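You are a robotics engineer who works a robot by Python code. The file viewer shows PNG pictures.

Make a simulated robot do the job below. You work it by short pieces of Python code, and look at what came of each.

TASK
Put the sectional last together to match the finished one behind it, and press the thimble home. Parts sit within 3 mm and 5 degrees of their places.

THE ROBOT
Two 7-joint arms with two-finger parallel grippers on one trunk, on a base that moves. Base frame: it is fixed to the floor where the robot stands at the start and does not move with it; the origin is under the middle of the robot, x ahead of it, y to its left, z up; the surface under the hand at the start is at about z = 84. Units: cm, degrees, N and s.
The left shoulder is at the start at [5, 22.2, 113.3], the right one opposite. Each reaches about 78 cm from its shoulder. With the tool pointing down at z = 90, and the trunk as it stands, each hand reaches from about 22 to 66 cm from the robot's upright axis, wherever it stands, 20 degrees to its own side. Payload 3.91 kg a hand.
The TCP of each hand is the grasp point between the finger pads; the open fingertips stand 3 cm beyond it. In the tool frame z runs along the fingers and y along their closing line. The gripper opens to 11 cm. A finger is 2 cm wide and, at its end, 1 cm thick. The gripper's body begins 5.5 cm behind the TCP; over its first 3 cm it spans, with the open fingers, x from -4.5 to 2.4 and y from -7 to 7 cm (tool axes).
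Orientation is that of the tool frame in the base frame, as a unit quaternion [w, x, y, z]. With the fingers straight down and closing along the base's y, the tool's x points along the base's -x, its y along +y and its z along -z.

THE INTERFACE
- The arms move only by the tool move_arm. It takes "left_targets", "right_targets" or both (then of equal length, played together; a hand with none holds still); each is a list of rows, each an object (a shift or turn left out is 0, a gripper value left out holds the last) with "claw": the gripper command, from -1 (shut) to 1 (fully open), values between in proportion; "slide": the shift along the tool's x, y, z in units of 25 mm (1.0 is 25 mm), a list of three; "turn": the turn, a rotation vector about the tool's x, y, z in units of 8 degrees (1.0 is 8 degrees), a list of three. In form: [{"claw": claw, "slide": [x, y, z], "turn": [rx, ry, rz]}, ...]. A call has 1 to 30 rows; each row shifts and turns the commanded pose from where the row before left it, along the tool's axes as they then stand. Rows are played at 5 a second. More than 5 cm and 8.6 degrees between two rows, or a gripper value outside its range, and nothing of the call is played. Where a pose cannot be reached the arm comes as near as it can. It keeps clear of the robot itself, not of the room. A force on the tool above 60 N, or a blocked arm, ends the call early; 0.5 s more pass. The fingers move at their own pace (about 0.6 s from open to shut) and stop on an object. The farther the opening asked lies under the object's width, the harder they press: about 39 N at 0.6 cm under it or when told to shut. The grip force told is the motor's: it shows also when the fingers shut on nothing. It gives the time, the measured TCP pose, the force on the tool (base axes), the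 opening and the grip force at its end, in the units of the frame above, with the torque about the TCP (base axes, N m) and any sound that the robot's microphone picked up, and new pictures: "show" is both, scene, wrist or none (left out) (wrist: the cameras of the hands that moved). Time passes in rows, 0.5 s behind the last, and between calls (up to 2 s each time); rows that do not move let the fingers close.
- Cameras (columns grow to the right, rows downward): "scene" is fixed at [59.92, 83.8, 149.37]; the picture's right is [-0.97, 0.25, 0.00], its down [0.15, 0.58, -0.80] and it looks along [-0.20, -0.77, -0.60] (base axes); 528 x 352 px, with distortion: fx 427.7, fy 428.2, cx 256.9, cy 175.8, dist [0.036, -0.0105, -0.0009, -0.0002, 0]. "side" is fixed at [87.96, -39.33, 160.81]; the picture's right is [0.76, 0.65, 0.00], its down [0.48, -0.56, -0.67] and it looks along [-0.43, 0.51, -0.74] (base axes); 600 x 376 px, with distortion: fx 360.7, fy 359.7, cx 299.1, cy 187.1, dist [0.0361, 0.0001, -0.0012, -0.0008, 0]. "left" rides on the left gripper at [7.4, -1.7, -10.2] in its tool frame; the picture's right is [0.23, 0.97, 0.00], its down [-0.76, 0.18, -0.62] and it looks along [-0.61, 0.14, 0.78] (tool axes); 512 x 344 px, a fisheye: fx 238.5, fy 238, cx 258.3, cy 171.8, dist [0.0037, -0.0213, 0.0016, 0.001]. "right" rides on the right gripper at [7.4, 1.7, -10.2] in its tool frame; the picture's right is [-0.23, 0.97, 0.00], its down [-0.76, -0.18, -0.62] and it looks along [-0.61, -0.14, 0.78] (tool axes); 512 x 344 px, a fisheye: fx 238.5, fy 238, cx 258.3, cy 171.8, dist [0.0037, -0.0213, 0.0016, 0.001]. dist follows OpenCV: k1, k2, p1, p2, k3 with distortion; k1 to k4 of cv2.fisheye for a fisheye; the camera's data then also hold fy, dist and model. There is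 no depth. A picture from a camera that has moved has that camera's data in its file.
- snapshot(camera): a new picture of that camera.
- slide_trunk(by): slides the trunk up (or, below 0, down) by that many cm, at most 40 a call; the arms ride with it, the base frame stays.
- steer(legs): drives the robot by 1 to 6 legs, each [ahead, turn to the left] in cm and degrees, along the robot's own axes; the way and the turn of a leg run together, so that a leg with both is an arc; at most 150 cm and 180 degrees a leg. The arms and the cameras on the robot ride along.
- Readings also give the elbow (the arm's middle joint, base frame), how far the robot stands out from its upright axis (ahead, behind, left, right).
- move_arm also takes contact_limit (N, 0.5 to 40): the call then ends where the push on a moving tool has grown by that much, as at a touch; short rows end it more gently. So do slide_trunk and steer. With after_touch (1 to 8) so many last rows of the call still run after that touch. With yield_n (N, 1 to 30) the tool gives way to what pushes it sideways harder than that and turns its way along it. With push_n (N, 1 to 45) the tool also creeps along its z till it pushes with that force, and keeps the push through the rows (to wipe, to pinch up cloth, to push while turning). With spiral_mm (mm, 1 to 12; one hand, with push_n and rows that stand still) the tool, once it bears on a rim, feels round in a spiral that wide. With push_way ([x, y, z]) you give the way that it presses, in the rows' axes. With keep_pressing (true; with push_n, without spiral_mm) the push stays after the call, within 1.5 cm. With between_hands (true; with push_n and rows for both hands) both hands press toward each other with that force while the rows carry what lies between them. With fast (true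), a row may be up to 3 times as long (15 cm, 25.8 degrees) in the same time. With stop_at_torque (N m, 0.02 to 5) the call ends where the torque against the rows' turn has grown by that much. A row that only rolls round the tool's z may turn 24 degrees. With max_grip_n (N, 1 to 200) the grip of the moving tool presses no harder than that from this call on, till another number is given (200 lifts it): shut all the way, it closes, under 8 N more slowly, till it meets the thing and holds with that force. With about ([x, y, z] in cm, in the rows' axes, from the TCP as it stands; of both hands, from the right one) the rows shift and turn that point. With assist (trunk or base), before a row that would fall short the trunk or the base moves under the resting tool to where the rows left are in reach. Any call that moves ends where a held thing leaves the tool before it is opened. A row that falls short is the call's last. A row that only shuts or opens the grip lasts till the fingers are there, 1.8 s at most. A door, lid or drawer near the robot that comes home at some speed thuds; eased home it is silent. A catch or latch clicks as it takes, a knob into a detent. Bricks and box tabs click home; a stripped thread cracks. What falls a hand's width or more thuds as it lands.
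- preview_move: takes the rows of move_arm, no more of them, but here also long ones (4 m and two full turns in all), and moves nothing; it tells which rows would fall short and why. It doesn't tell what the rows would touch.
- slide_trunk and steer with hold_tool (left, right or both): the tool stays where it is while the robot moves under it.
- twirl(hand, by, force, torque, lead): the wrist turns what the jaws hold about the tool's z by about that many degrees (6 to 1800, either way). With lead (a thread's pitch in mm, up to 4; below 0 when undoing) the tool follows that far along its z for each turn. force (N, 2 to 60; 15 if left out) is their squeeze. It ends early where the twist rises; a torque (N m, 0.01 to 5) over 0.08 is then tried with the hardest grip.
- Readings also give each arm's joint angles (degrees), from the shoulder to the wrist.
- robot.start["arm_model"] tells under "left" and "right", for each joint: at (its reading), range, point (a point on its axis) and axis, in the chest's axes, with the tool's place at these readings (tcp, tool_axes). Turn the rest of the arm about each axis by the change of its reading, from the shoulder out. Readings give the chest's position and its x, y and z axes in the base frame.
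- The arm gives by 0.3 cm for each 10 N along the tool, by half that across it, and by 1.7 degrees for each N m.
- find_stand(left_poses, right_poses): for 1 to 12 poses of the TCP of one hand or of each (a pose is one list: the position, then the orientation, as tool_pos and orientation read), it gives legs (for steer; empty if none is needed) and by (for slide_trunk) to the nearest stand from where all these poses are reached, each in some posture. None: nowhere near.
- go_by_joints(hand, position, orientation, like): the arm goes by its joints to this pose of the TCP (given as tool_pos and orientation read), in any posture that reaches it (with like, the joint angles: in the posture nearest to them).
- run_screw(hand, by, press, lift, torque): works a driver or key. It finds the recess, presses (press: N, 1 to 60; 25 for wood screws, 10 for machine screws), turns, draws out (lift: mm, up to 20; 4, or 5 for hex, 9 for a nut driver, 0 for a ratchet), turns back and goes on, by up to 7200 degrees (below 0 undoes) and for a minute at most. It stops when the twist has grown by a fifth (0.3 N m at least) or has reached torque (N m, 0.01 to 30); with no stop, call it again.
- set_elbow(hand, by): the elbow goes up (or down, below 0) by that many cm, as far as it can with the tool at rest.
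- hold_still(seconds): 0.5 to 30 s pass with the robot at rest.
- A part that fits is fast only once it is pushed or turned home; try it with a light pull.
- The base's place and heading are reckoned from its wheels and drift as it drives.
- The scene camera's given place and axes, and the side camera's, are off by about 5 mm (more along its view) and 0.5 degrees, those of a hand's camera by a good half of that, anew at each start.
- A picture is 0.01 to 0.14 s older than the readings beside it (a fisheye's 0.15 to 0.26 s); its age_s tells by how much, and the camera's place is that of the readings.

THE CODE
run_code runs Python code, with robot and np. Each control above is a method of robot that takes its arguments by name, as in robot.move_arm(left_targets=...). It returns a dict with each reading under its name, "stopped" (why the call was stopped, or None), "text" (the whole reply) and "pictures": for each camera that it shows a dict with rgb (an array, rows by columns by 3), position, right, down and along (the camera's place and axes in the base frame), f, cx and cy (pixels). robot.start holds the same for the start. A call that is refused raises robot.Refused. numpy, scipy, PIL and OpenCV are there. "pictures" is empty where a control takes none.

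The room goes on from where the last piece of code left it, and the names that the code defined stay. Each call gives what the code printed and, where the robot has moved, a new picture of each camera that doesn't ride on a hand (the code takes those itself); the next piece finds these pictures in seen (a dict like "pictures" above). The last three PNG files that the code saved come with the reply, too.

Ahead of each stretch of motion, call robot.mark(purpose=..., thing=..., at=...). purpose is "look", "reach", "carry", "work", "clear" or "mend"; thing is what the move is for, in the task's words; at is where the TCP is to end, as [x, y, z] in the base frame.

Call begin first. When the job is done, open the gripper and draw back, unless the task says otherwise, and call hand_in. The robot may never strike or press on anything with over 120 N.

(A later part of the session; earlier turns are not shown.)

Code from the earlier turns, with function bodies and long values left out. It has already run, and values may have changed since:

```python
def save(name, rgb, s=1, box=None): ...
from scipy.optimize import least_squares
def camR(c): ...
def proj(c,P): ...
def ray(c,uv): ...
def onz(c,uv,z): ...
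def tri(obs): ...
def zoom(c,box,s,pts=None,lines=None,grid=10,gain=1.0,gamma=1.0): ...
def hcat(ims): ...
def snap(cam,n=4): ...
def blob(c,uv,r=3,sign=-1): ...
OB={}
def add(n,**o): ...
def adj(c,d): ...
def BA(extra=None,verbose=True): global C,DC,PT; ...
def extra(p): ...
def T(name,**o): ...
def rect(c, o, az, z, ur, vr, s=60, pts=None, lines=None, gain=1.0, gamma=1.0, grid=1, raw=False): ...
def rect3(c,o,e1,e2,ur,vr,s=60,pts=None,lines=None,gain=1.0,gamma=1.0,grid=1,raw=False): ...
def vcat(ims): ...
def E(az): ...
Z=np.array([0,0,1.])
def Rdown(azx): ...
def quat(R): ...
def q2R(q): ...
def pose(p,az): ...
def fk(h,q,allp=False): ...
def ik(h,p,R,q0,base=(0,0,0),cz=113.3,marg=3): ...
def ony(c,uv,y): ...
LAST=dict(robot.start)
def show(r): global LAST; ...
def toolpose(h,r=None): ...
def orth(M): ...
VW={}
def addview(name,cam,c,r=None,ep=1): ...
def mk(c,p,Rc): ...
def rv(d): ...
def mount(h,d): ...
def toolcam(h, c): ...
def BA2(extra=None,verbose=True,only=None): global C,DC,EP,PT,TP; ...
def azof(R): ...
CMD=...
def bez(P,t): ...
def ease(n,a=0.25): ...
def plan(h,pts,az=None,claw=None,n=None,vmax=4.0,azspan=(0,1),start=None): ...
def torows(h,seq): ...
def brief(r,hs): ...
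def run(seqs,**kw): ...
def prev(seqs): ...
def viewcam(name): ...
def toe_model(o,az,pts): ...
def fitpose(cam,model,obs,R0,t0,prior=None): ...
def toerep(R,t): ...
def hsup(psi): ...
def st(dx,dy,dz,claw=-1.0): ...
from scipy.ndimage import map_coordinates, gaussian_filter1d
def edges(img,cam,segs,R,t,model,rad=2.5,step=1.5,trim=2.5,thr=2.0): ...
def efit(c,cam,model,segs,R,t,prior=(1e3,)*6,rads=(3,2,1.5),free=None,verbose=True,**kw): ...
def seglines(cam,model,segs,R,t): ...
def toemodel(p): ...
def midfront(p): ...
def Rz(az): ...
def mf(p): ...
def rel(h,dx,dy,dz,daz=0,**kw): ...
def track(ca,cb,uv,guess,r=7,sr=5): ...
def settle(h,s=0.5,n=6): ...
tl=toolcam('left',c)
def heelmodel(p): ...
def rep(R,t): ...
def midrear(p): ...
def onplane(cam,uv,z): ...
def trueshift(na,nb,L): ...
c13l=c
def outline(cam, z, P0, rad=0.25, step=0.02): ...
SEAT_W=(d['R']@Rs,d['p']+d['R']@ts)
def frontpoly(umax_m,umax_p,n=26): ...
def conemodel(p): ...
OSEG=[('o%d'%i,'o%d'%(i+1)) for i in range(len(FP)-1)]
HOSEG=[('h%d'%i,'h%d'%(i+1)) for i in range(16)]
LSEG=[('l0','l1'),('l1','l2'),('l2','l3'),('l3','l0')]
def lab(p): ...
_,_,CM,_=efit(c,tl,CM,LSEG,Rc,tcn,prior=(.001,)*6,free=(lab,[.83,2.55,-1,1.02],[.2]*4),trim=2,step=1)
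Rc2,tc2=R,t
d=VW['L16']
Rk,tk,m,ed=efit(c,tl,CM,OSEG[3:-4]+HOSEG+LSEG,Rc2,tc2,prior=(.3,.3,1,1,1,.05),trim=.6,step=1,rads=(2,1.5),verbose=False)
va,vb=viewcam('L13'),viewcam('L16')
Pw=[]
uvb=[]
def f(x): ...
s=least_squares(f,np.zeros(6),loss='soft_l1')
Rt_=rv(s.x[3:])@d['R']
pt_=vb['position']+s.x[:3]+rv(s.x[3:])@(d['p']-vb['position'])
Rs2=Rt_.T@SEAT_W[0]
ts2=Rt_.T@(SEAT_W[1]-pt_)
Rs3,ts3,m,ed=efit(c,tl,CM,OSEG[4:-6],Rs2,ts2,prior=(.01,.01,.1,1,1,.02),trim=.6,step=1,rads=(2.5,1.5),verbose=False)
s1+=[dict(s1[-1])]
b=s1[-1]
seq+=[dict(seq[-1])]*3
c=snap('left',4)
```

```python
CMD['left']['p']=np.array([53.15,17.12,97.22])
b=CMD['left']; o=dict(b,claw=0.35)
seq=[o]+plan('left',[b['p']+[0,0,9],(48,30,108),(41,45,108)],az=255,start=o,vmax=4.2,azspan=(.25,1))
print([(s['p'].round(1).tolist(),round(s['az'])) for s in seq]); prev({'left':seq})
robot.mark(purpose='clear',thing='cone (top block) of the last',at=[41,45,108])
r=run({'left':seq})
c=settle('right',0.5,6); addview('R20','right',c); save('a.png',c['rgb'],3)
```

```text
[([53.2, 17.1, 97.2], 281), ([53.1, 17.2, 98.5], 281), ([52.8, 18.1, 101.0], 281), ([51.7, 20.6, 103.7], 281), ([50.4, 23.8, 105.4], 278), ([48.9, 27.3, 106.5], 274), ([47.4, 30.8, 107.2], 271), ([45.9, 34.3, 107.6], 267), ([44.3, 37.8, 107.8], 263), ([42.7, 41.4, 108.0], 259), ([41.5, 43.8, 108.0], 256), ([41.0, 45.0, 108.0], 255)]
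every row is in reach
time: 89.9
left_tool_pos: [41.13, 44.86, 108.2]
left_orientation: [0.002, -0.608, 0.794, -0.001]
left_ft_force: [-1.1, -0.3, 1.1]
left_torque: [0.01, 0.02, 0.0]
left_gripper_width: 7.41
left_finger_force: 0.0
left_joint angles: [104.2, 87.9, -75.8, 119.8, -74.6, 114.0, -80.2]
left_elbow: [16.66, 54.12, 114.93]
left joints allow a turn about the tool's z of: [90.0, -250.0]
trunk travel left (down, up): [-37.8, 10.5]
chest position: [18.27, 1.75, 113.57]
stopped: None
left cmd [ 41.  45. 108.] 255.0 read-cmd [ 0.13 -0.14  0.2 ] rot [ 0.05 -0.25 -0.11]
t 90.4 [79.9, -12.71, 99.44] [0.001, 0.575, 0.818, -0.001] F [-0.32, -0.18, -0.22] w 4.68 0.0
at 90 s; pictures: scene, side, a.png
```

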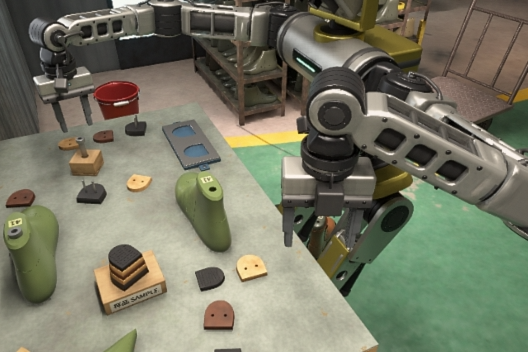

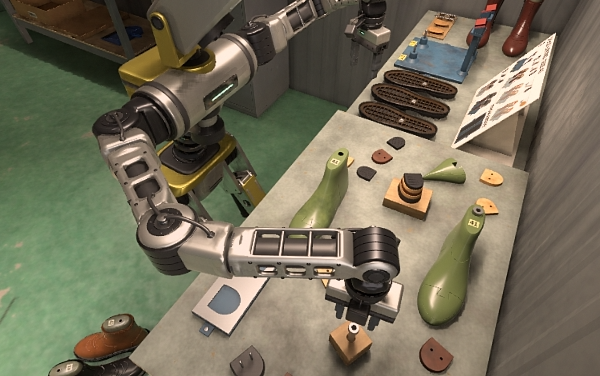

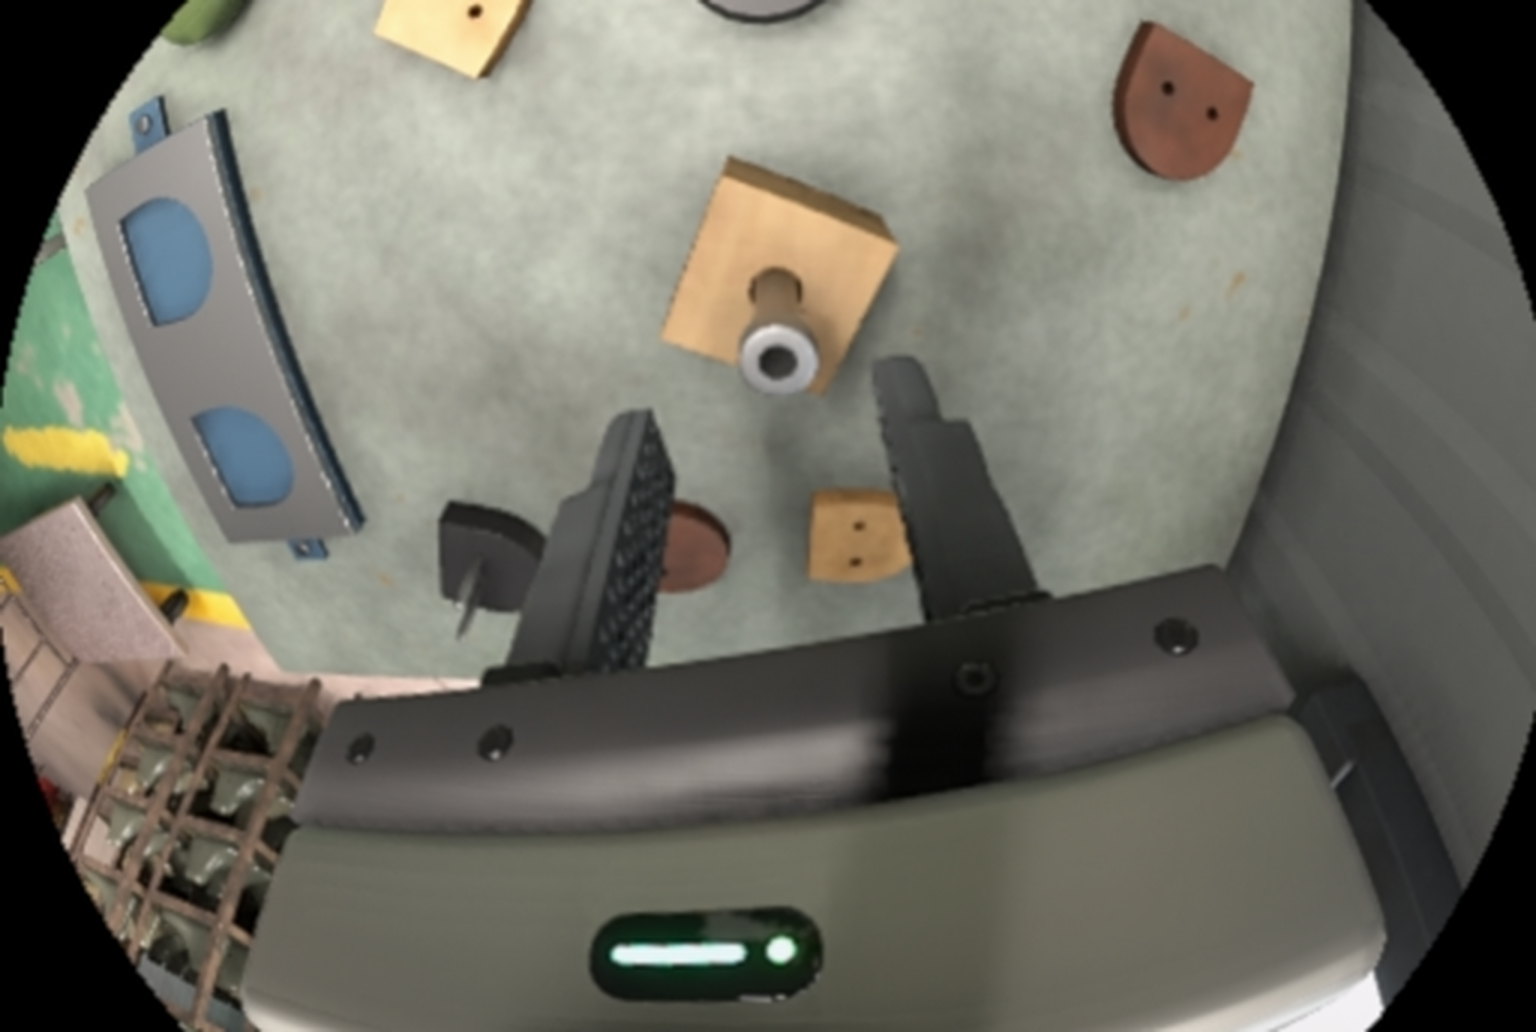

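```python
c20=viewcam('R20'); c8=viewcam('R8')
def circ(ctr,r,n=17): a=np.linspace(0,2*np.pi,n); return np.array(ctr)+np.c_[r*np.cos(a),r*np.sin(a),0*a]
u20=blob(c20,(259,120.3),8); u8=blob(c8,(423.7,175),7)
p,e=tri([(c20,u20),(c8,u8),(C['scene'],OB['thimble']['scene']),(C['side'],OB['thimble']['side'])]); print(p,e,PT['thimble'])
top=onz(c20,u20,93.05); print(top,'tool',VW['R20']['R'].T@(top-VW['R20']['p']))
ims=[]
for cc,box in((c20,(235,80,285,140)),(c8,(378,122,442,192))):
    tp_=onz(cc,u20 if cc is c20 else u8,93.05)
    L=[proj(cc,circ(tp_,1.05,33)),proj(cc,circ(tp_-[0,0,1.0],1.05,33)),proj(cc,circ(tp_-[0,0,5.25],.65,33))]
    ims.append(zoom(cc,box,12,lines=L))
hcat(ims).save('a.png')
S6={k:snap(k,4) for k in('scene','side','left')}
hcat([zoom(S6['scene'],(168,162,240,258),9),zoom(S6['side'],(282,140,360,245),9)]).save('b.png')
```

```text
[ 80.03377536 -12.71510909  93.13315254] [array([-1.2, -1.9]), array([-2.3,  2.3]), array([-0.4,  0. ]), array([ 0.8, -0.2])] [ 79.94797312 -12.7966559   93.07090418]
[ 80.14913141 -12.90557259  93.05      ] tool [-0.23212852  0.14373011  6.44103079]
at 90 s; pictures: a.png, b.png
```

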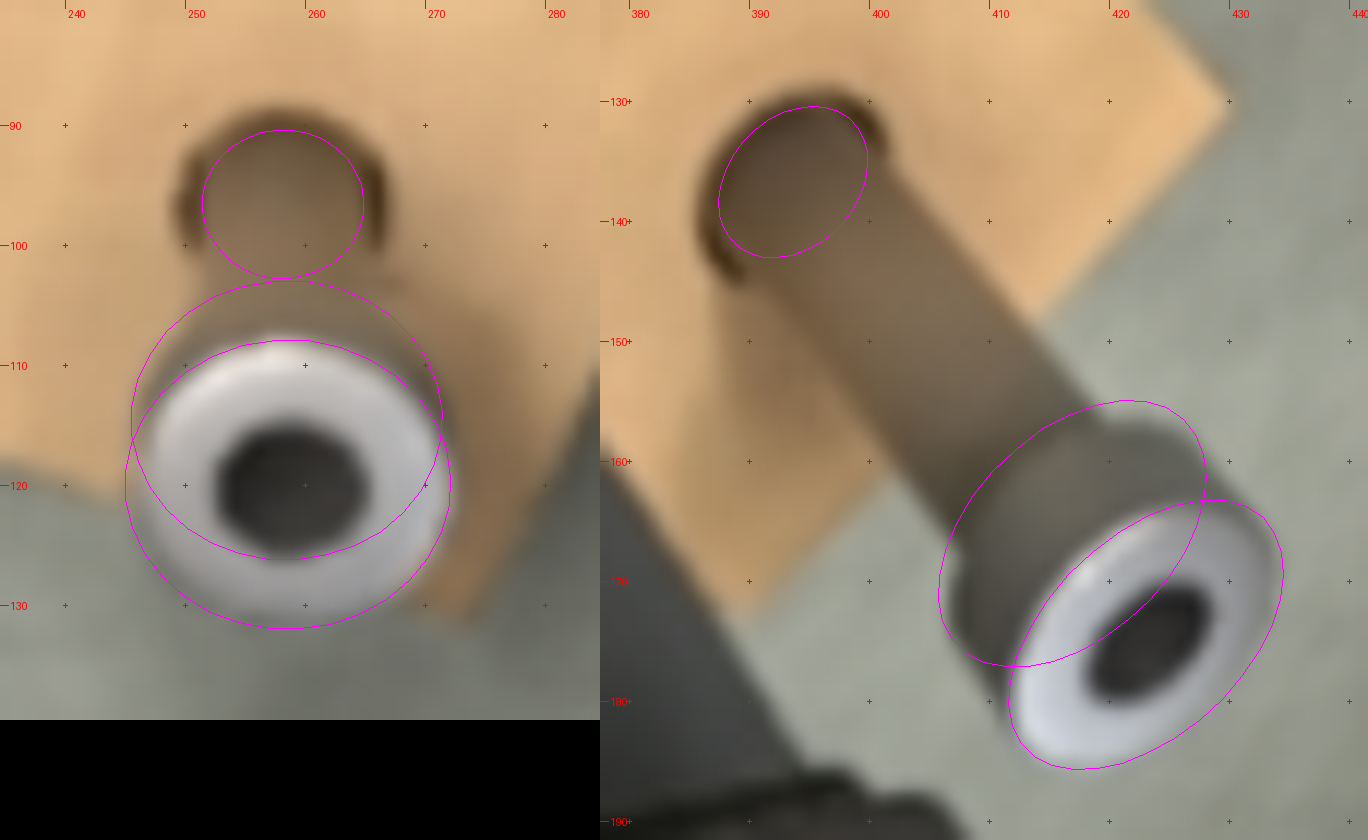

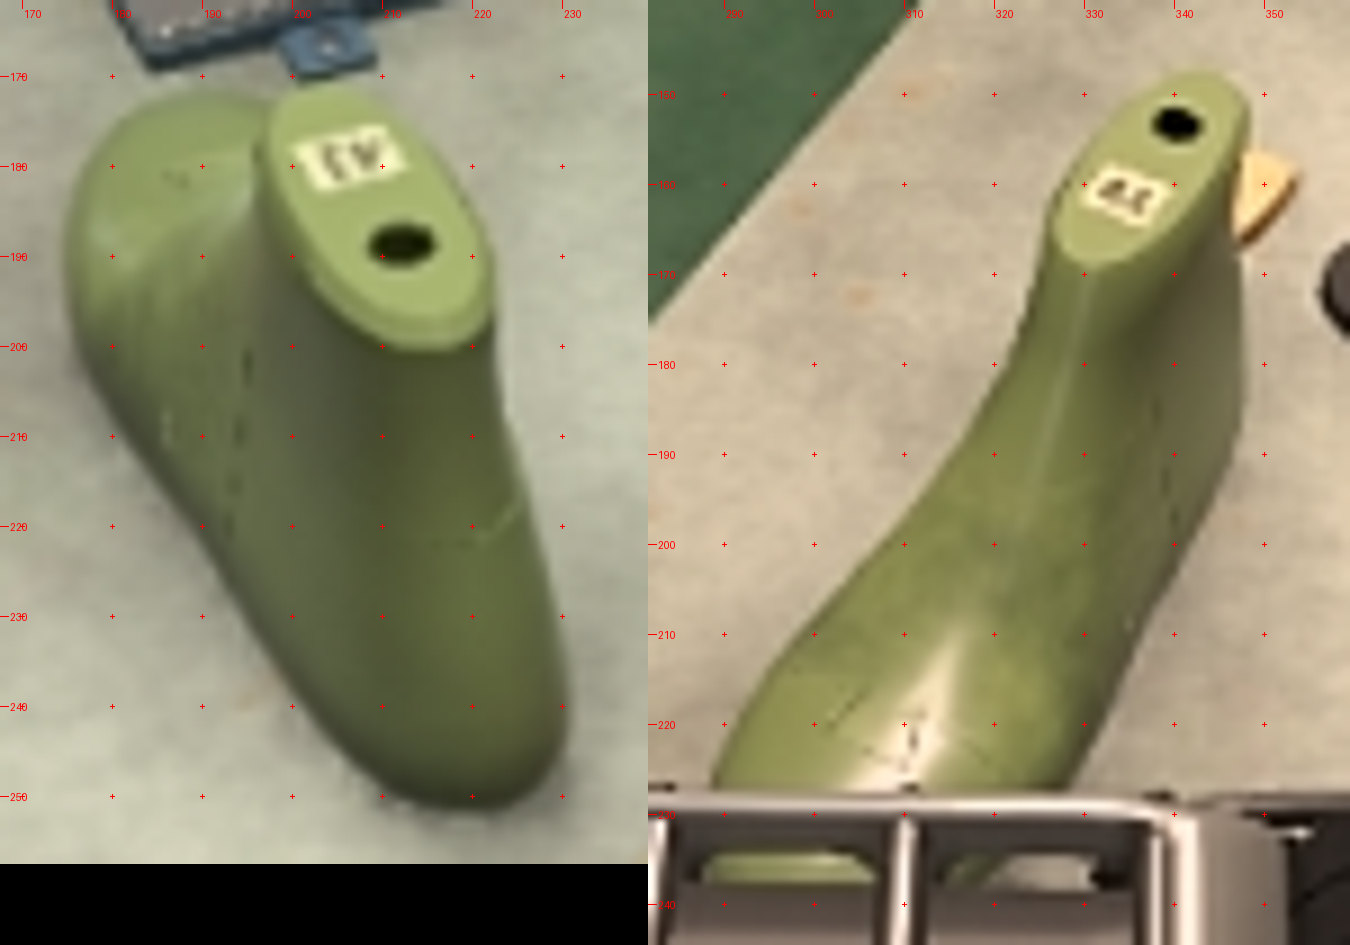

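```python
print(CMD['right'])
seq=rel('right',-0.2,0.13,4.15,vmax=1.6); seq+=[dict(seq[-1]),dict(seq[-1],claw=-0.55),dict(seq[-1],claw=-1.0)]
robot.mark(purpose='reach',thing='thimble',at=[float(v) for v in seq[-1]['p']])
r=run({'right':seq})
c=snap('right',4); addview('R21','right',c); zoom(c,(190,70,330,210),8,gamma=.8).save('a.png')
```

```text
{'p': array([ 79.94797312, -12.7966559 ,  99.5       ]), 'az': np.float64(110.0), 'claw': np.float64(-0.1499999999999999)}
time: 92.1
right_tool_pos: [80.16, -12.87, 95.09]
right_orientation: [0.0, 0.575, 0.818, -0.001]
right_ft_force: [0.4, 0.2, -0.1]
right_mean force: [0.16, -0.48, -0.26]
right_torque: [0.02, 0.01, -0.01]
right_gripper_width: 1.96
right_finger_force: 39.3
right_joint angles: [90.3, 31.4, -89.8, 57.1, -90.2, 90.6, -73.9]
right_elbow: [55.64, -27.92, 113.72]
right joints allow a turn about the tool's z of: [240.0, -90.0]
trunk travel left (down, up): [-37.8, 10.5]
chest position: [18.26, 1.76, 113.57]
stopped: None
right cmd [ 80.14 -12.94  95.35] 110.0 read-cmd [ 0.02  0.07 -0.26] rot [-0.09  0.07 -0.21]
at 92 s; pictures: scene, side, a.png
```

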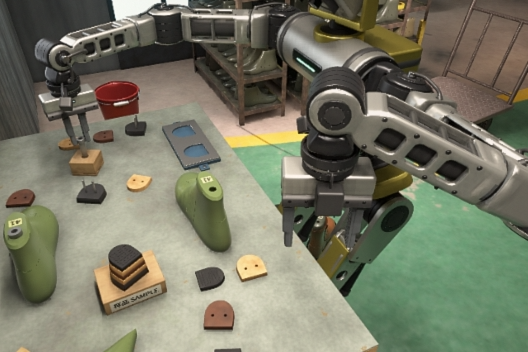

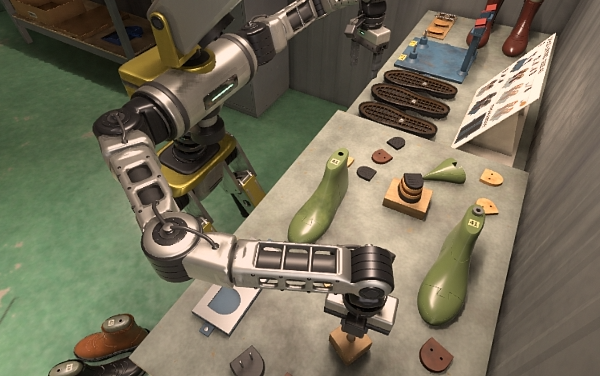

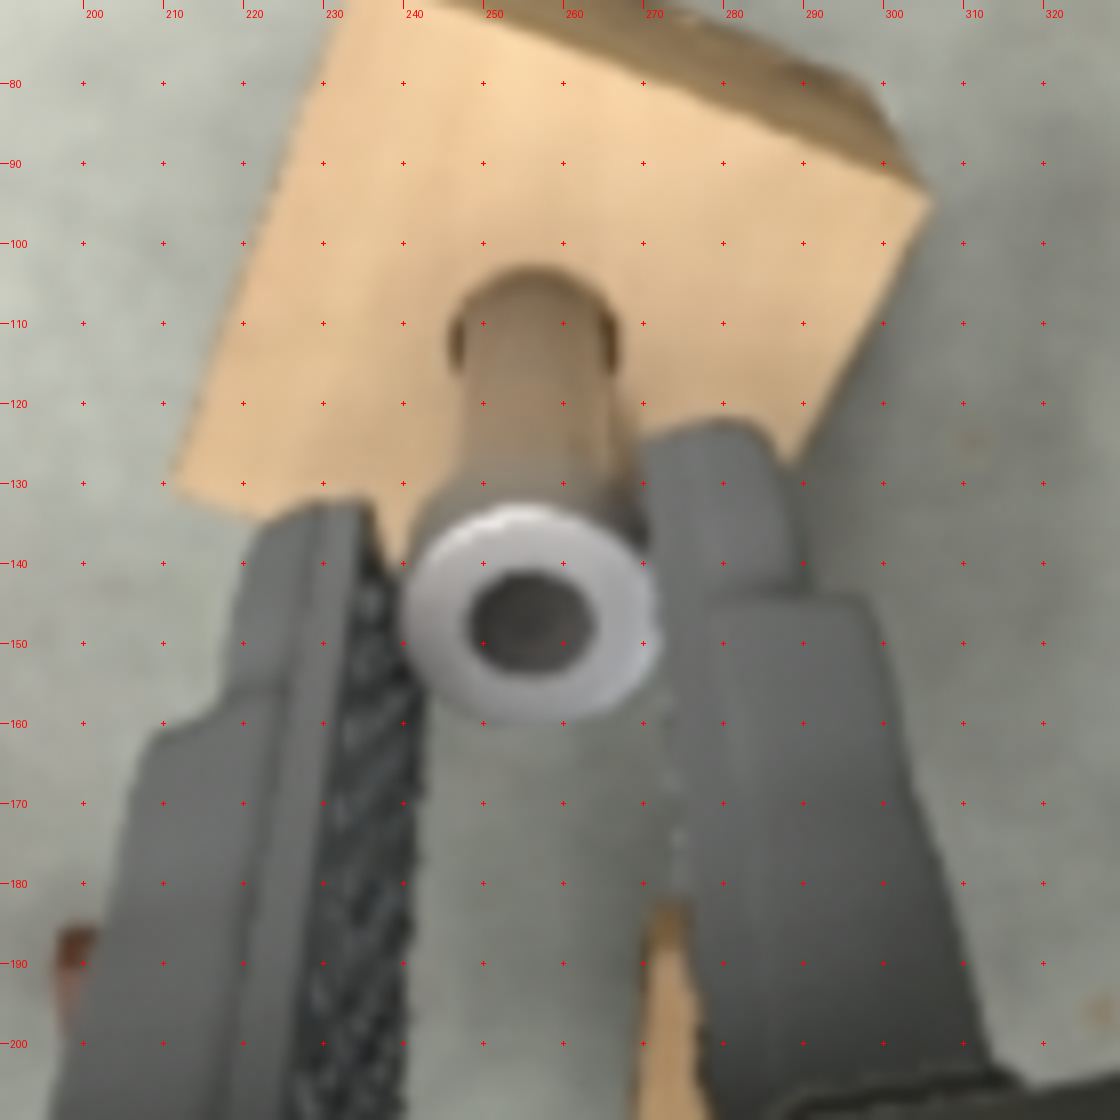

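```python
hw=SEAT_W[1]+4.93*E(100.9); print(hw)
print(tri([(C['scene'],blob(S6['scene'],(212.2,188.6),6)),(C['side'],blob(S6['side'],(340.3,153.2),4))]))
p=CMD['right']['p']; hv=np.r_[(hw-1.3*E(110))[:2],109.3]
P=[p]+[p+[0,0,dz] for dz in(.5,1.6,3.2,5.2)]
s1=[dict(CMD['right'],p=q) for q in P[1:]]
s2=plan('right',[P[-1]+[0,0,7],(68,0,110),(55.5,13,110),hv],start=s1[-1],vmax=4.0)
# keep the flow at the joint of the two stretches
s2=[s for i,s in enumerate(s2) if i!=0]
seq=s1+s2; print([s['p'].round(1).tolist() for s in seq]); prev({'right':seq})
```

```text
[52.56265491 19.98748897 91.59113154]
(array([52.69195477, 19.63542209, 97.36744509]), [array([ 0.1, -0. ]), array([0.1, 0.1])])
[[80.1, -12.9, 95.8], [80.1, -12.9, 96.9], [80.1, -12.9, 98.6], [80.1, -12.9, 100.6], [79.2, -11.9, 103.5], [77.2, -9.9, 105.4], [74.7, -7.2, 106.8], [72.1, -4.4, 107.7], [69.5, -1.6, 108.4], [66.9, 1.3, 108.9], [64.3, 4.2, 109.2], [61.7, 7.1, 109.5], [59.2, 10.1, 109.6], [56.7, 13.1, 109.6], [54.7, 15.8, 109.5], [53.5, 17.7, 109.4], [53.0, 18.8, 109.3]]
every row is in reach
at 92 s; pictures: scene, side
```

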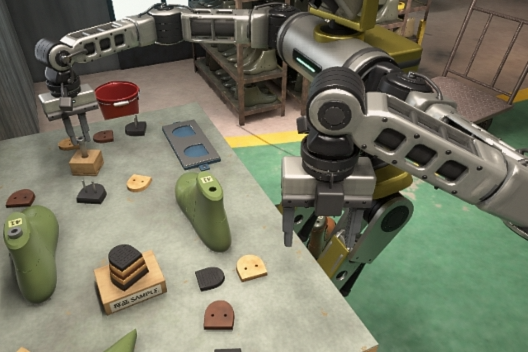

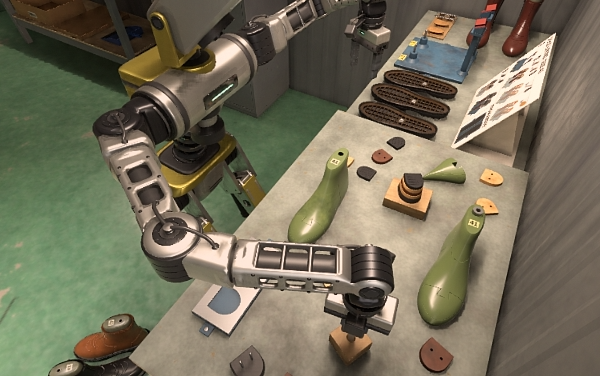

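```python
robot.mark(purpose='carry',thing='thimble',at=[52.6,19.8,101])
r=run({'right':seq})
c=settle('right',0.6,6); addview('R22','right',c); S7={k:snap(k,4) for k in('scene','side','left')}
hcat([zoom(c,(205,50,315,180),8,gamma=.8),zoom(S7['scene'],(190,115,235,205),10)]).save('a.png'); save('b.png',S7['left']['rgb'],2)
```

```text
time: 95.9
right_tool_pos: [52.95, 19.07, 108.99]
right_orientation: [0.001, 0.575, 0.818, -0.001]
right_ft_force: [-0.4, -0.4, 0.2]
right_torque: [0.01, 0.0, 0.03]
right_gripper_width: 1.96
right_finger_force: 38.3
right_joint angles: [109.3, -6.0, -84.1, 76.4, -72.1, 98.2, -15.1]
right_elbow: [53.42, -9.25, 123.41]
right joints allow a turn about the tool's z of: [220.0, -160.0]
trunk travel left (down, up): [-37.8, 10.5]
chest position: [18.23, 1.69, 113.6]
stopped: None
right cmd [ 53.01  18.77 109.3 ] 110.0 read-cmd [-0.06  0.3  -0.31] rot [-0.16 -0.03 -0.21]
t 96.5 [52.97, 19.03, 109.02] [0.0, 0.575, 0.818, -0.001] F [0.1, -0.09, -0.63] w 1.96 38.7
at 97 s; pictures: scene, side, a.png, b.png
```

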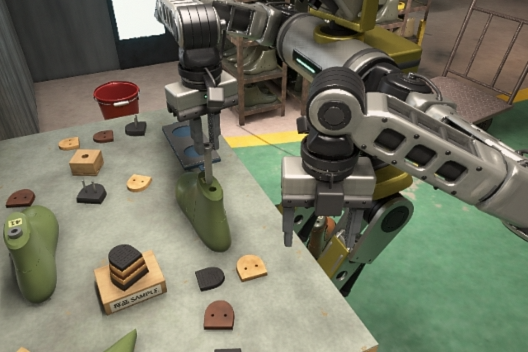

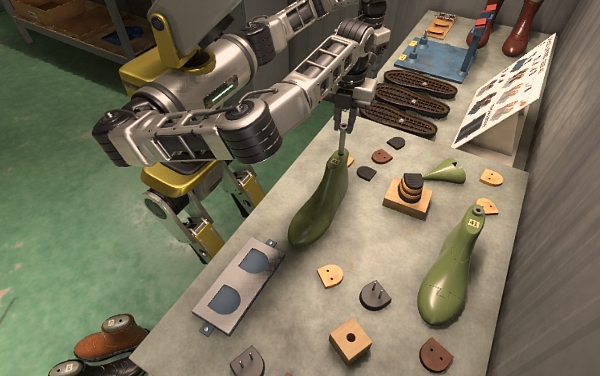

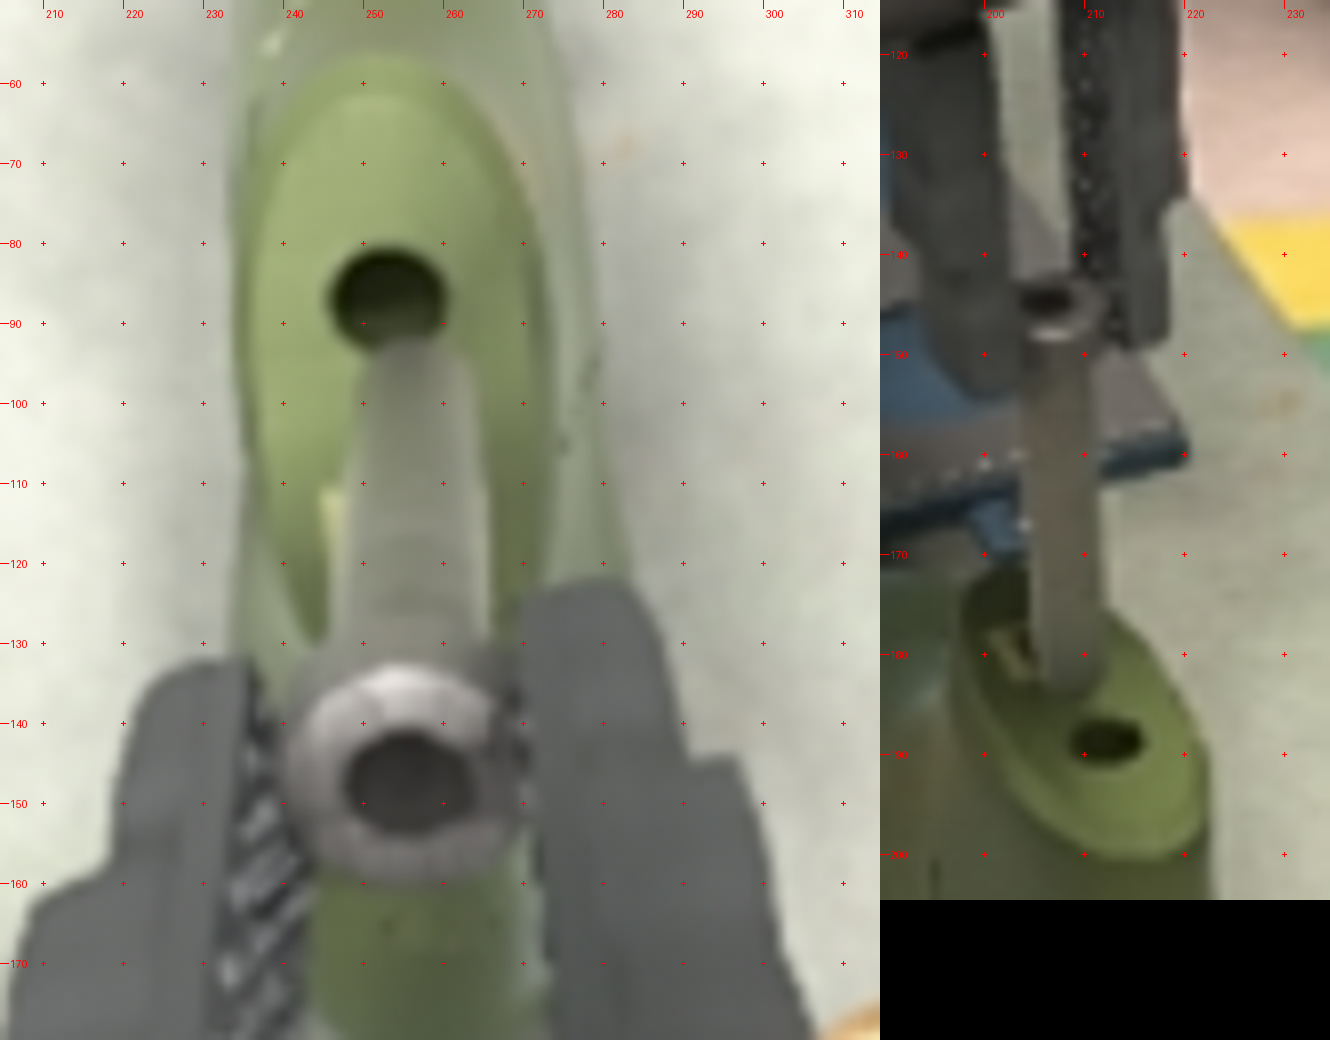

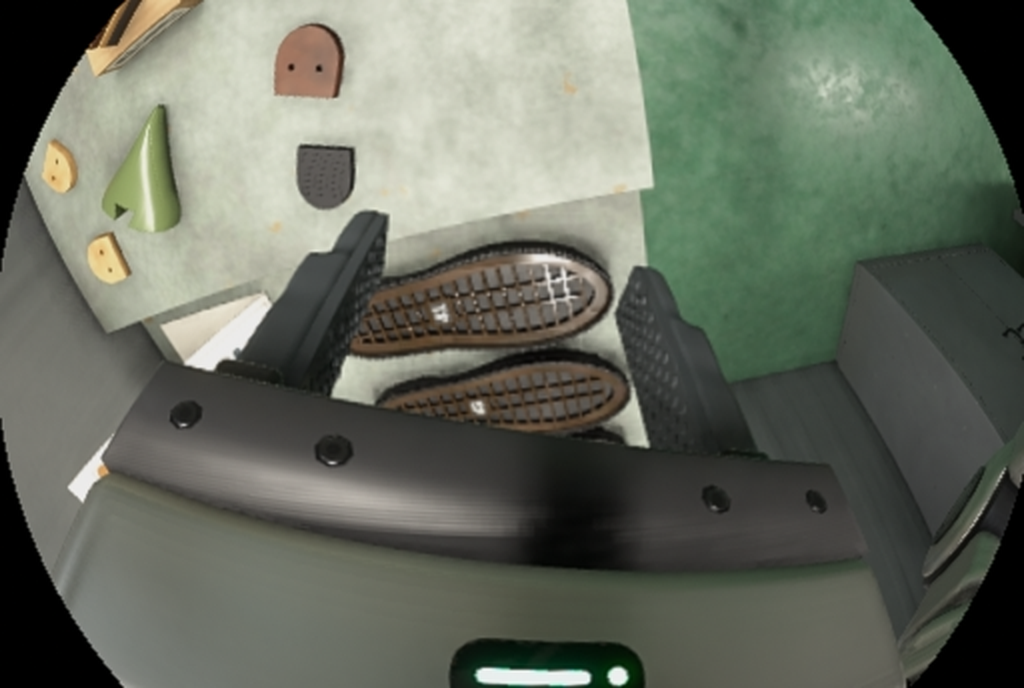

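```python
c22=c; d=VW['R22']; tc=toolcam('right',c); print(d['p'])
ct_=onplane(tc,blob(c,(255.6,147.5),10),2.15); print('collar',ct_)
zh=d['p'][2]-97.2
def hm(p): return {'h%d'%i:(p[0]*np.cos(a),p[0]*np.sin(a),0) for i,a in enumerate(np.linspace(0,2*np.pi,17))}
h0=onplane(tc,np.array([253.2,87.3]),zh)
segs=[s for s in HOSEG if proj(tc,h0+np.array(hm([.72])[s[0]]))[0][1]<90.5 and proj(tc,h0+np.array(hm([.72])[s[1]]))[0][1]<90.5]
_,hh,m,ed=efit(c,tc,hm([.72]),segs,np.eye(3),h0,prior=(.001,.001,.001,1,1,.001),free=(hm,[.72],[.05]),trim=.3,step=.5,rads=(2,1.5),verbose=False); print('hole',hh,m['h0'])
up=d['R'].T@Z; print('up',up)
# overlays
cs=mk(S7['scene'],C['scene']['position'],camR(C['scene'])); cd=mk(S7['side'],C['side']['position'],camR(C['side']))
W=lambda q:d['p']+d['R']@np.array(q)
hs=tri([(cs,blob(S6['scene'],(212.2,188.6),6)),(cd,blob(S6['side'],(340.3,153.2),4))])[0]; off=hs-W(hh); print('offset fixed-hand',off)
ims=[]
for L in(8.6,):
    tip=ct_+[0,0,L]
    ims.append(zoom(c,(235,72,275,160),12,gamma=.8,lines=[proj(tc,circ(tip,.65,33)),proj(tc,circ(hh,m['h0'][0],33)),proj(tc,circ(ct_,1.0,33)),proj(tc,circ(ct_+[0,0,4],.65,33))]))
    for cc,box in((cs,(196,135,224,196)),(cd,(328,112,356,162))):
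        ims.append(zoom(cc,box,17,gamma=.6,lines=[proj(cc,circ(W(q)+off,r_,33)) for q,r_ in((tip,.65),(hh,.72),(ct_,1.0))]))
hcat(ims).save('a.png')
```

```text
[ 53.01290092  19.01730293 109.20630944]
collar [0.03886479 0.02749379 2.15      ]
hole [ 0.73472107 -0.13201087 12.00630943] (np.float64(0.7210217671266591), np.float64(0.0), 0)
up [-0.00222499 -0.00137947 -0.99999657]
offset fixed-hand [0.0603255  0.00331992 0.16885657]
at 97 s; pictures: a.png
```

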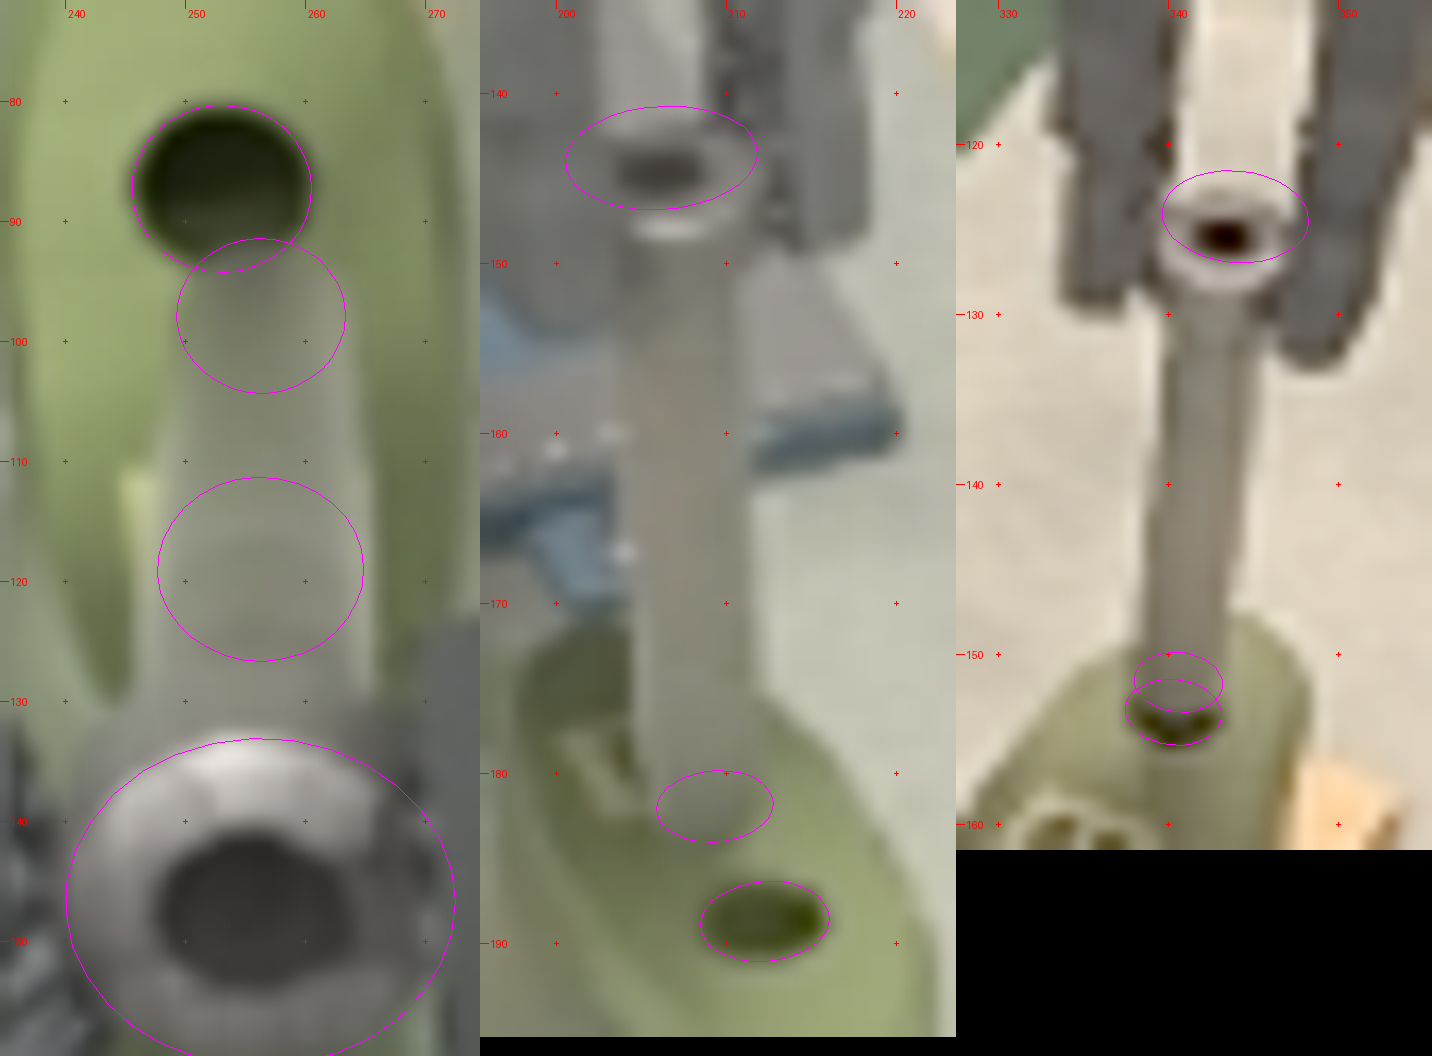

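```python
col,e=tri([(cs,blob(cs,(206,144.6),4)),(cd,blob(cd,(343.2,125.5),3))]); print('collar-hole (fixed cams, tool axes)',(d['R'].T@(hs-col)).round(3),e)
def shaftcentre(c,v,u0,hw,w=2.0):
    img=np.asarray(c['rgb'],float); out=[]
    for sgn in(-1,1):
        s=u0+sgn*hw+np.arange(-w-1,w+1,.1)
        pr=np.mean([[map_coordinates(img[...,k],[np.full(len(s),v+o),s],order=3,prefilter=False) for k in range(3)] for o in(-1,0,1)],0)
        gm=np.linalg.norm(np.gradient(pr,axis=1),axis=0); j=np.argmax(gm*(np.abs(s-u0-sgn*hw)<=w)); ww=np.clip(gm-.6*gm[j],0,None)*(np.abs(s-s[j])<1.4); out.append((ww*s).sum()/ww.sum())
    return np.mean(out),out[1]-out[0]
M={}
M['scene']=[(v,)+shaftcentre(cs,v,207.1+(v-155)*.05,3.7,1.2) for v in(156,160,164,168,172,175,178)]
M['side']=[(v,)+shaftcentre(cd,v,341.9-(v-140)*.1,2.75,1.2) for v in(134,137,140,143,146,149)]
M['hand']=[(v,)+shaftcentre(c,v,256,7+(v-98)*.09,1.5) for v in(98,102,106,110,118,122,126)]
for k in M: print(k,np.round(M[k],2).tolist())
zh=2.15+(d['R'].T@(hs-col))[2]
hh=onplane(tc,proj(tc,hh)[0],zh); print('hole',hh)
off=hs-W(hh)
def cu(cam,P,v):
    uv=proj(cam,P); o=np.argsort(uv[:,1]); return np.interp(v,uv[o,1],uv[o,0])
def f(x):
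    P=ct_+np.linspace(0,1.1,30)[:,None]*(np.r_[x,ct_[2]+8.6]-ct_); Pw=np.array([W(q)+off for q in P])
    return np.r_[[cu(cs,Pw,v)-u for v,u,_ in M['scene']],[cu(cd,Pw,v)-u for v,u,_ in M['side']],[cu(tc,P,v)-u for v,u,_ in M['hand']]]
s=least_squares(f,[0,0]); print('tip',s.x,s.fun.round(2)); print('need',hh[:2]-s.x,'gap',zh-2.15-8.6)
```

```text
collar-hole (fixed cams, tool axes) [ 9.760e-01 -6.000e-03  9.545e+00] [array([-0.7,  0.5]), array([-0.5, -0.4])]
scene [[156.0, 207.4, 7.46], [160.0, 208.38, 8.25], [164.0, 207.53, 7.98], [168.0, 207.56, 8.19], [172.0, 208.19, 7.63], [175.0, 208.45, 8.03], [178.0, 209.13, 9.1]]
side [[134.0, 342.39, 5.77], [137.0, 342.24, 5.61], [140.0, 341.66, 5.76], [143.0, 341.46, 5.89], [146.0, 341.09, 5.35], [149.0, 340.68, 5.57]]
hand [[98.0, 256.46, 15.09], [102.0, 256.51, 15.48], [106.0, 256.06, 16.96], [110.0, 257.42, 15.85], [118.0, 255.61, 20.13], [122.0, 255.69, 20.07], [126.0, 255.72, 20.19]]
hole [ 0.83228616 -0.104209   11.69508065]
tip [-0.01384691  0.01694359] [-0.3  -0.96  0.21  0.5   0.19  0.17 -0.27  0.16 -0.07  0.13 -0.04 -0.05
 -0.01 -0.13 -0.19  0.25 -1.12  0.67  0.58  0.55]
need [ 0.84613307 -0.12115258] gap 0.9450806520104997
at 97 s; pictures: none, as the robot has not moved
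```

```python
seq=rel('right',0.83,-0.13,0.55,n=3)
r=run({'right':seq})
c=settle('right',0.5,6); addview('R23','right',c); S8={k:snap(k,6) for k in('scene','side')}
sh=np.array([.83,-.13,.55])
hcat([zoom(c,(235,75,278,135),14,gamma=.8,lines=[proj(tc,circ([0,.03,10.75],.69,33)),proj(tc,circ(hh-sh,.72,33))]),zoom(c,(235,75,278,135),14,gamma=.8,grid=0),zoom(S8['scene'],(200,160,224,196),20,gamma=.6)]).save('a.png')
for uv in[(282.5,68),(238.5,55),(251,59)]:
    print(uv,track(c22,c,uv,np.array(uv)+[1.5,8],r=5,sr=6))
```

```text
time: 97.6
right_tool_pos: [52.55, 19.74, 108.32]
right_orientation: [0.0, 0.575, 0.818, -0.001]
right_ft_force: [-0.4, 0.6, -1.4]
right_torque: [-0.02, 0.02, 0.0]
right_gripper_width: 1.96
right_finger_force: 38.9
right_joint angles: [108.8, -7.2, -84.5, 75.9, -72.5, 97.5, -14.5]
right_elbow: [53.25, -8.76, 123.39]
right joints allow a turn about the tool's z of: [210.0, -160.0]
trunk travel left (down, up): [-37.8, 10.5]
chest position: [18.23, 1.69, 113.6]
stopped: None
right cmd [ 52.6   19.5  108.75] 110.0 read-cmd [-0.05  0.24 -0.43] rot [-0.09  0.07 -0.21]
t 98.1 [52.56, 19.72, 108.31] [0.0, 0.575, 0.818, -0.001] F [0.35, 0.23, -0.64] w 1.96 39.7
(282.5, 68) (array([284.5  ,  73.625]), np.float32(0.9663481))
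(238.5, 55) (array([243.875,  57.   ]), np.float32(0.78022325))
(251, 59) (array([253.25,  68.25]), np.float32(0.9009531))
at 98 s; pictures: scene, side, a.png
```

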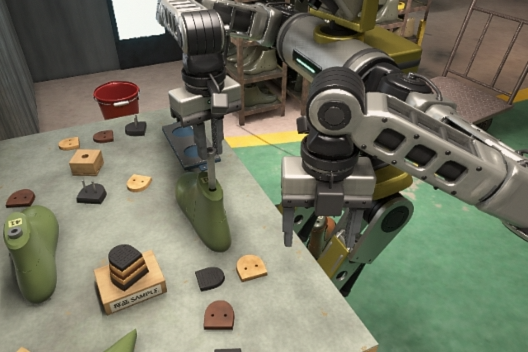

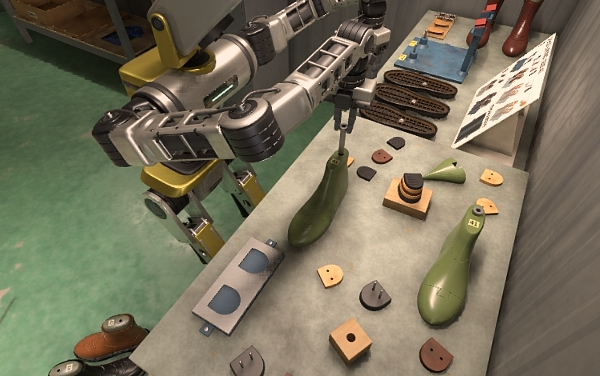

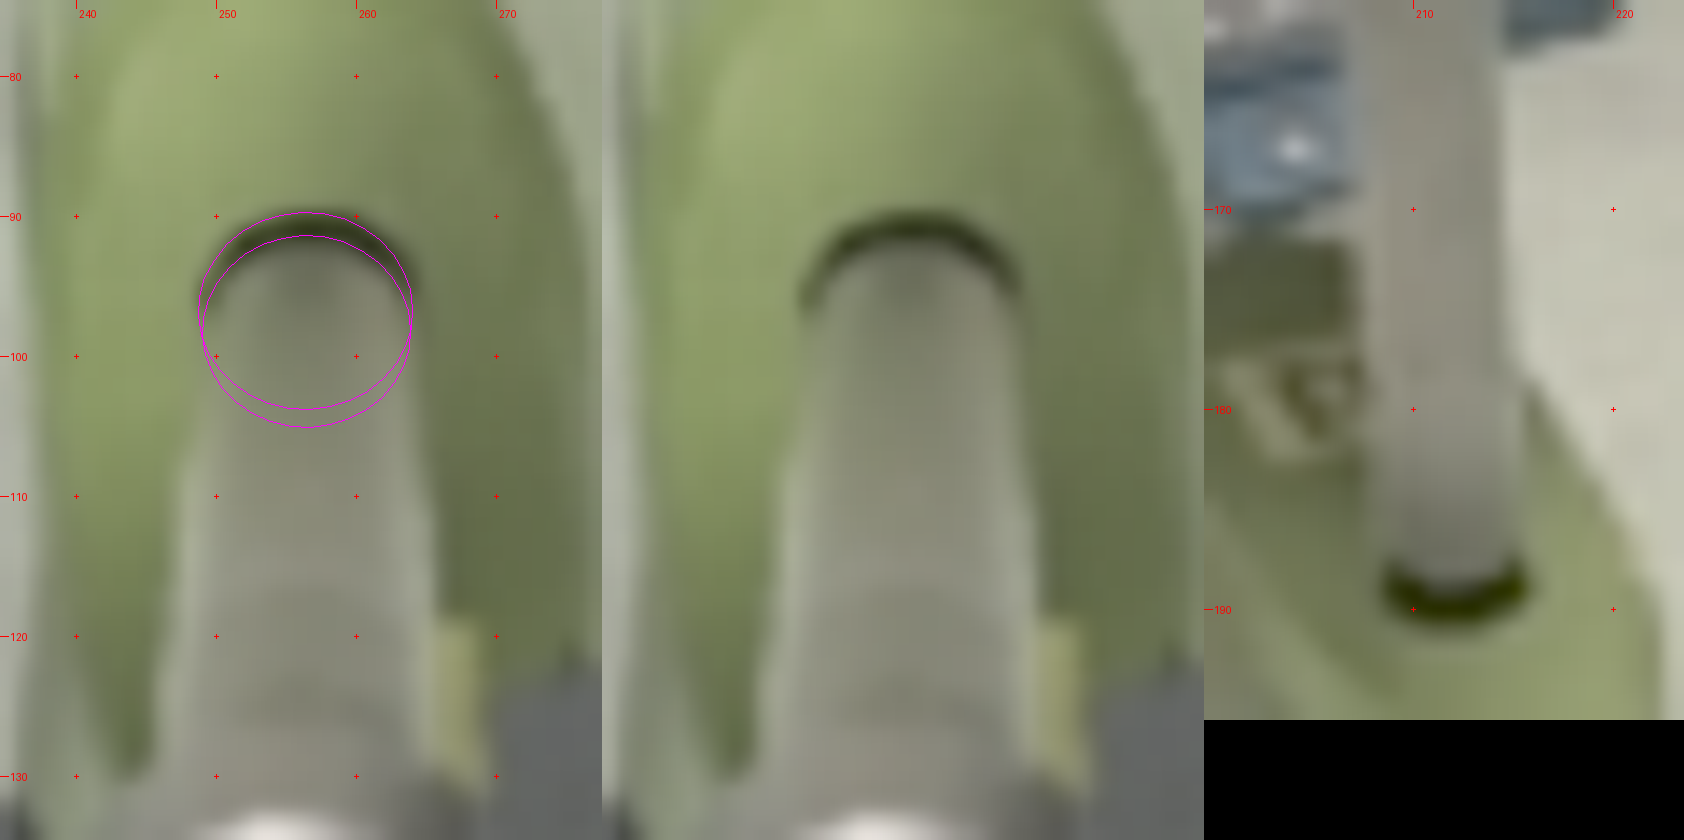

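```python
b=CMD['right']; Z0=b['p'][2]; ZR0=LAST['right_tool_pos'][2]
seq=[dict(b,p=b['p']-[0,0,dz]) for dz in [.2,.4,.6,.85,1.2]+list(np.linspace(1.65,7.9,16))]
r=run({'right':seq},contact_limit=6)
print('went',ZR0-LAST['right_tool_pos'][2])
c=snap('right',4); hcat([zoom(c,(200,60,320,190),7,gamma=.8),zoom(snap('scene',3),(188,150,236,210),14)]).save('a.png')
```

```text
time: 102.7
right_tool_pos: [52.62, 19.84, 100.59]
right_orientation: [0.002, 0.575, 0.818, -0.003]
right_ft_force: [-0.9, -0.2, -0.5]
right_torque: [-0.01, -0.02, 0.01]
right_gripper_width: 1.95
right_finger_force: 39.5
right_joint angles: [101.4, -6.3, -90.9, 81.2, -78.4, 89.9, -12.2]
right_elbow: [54.48, -9.13, 119.43]
right joints allow a turn about the tool's z of: [190.0, -160.0]
trunk travel left (down, up): [-37.8, 10.5]
chest position: [18.23, 1.69, 113.6]
stopped: None
right cmd [ 52.6   19.5  100.85] 110.0 read-cmd [ 0.02  0.34 -0.26] rot [-0.41  0.01 -0.21]
went 7.719999999999999
at 103 s; pictures: scene, side, a.png
```

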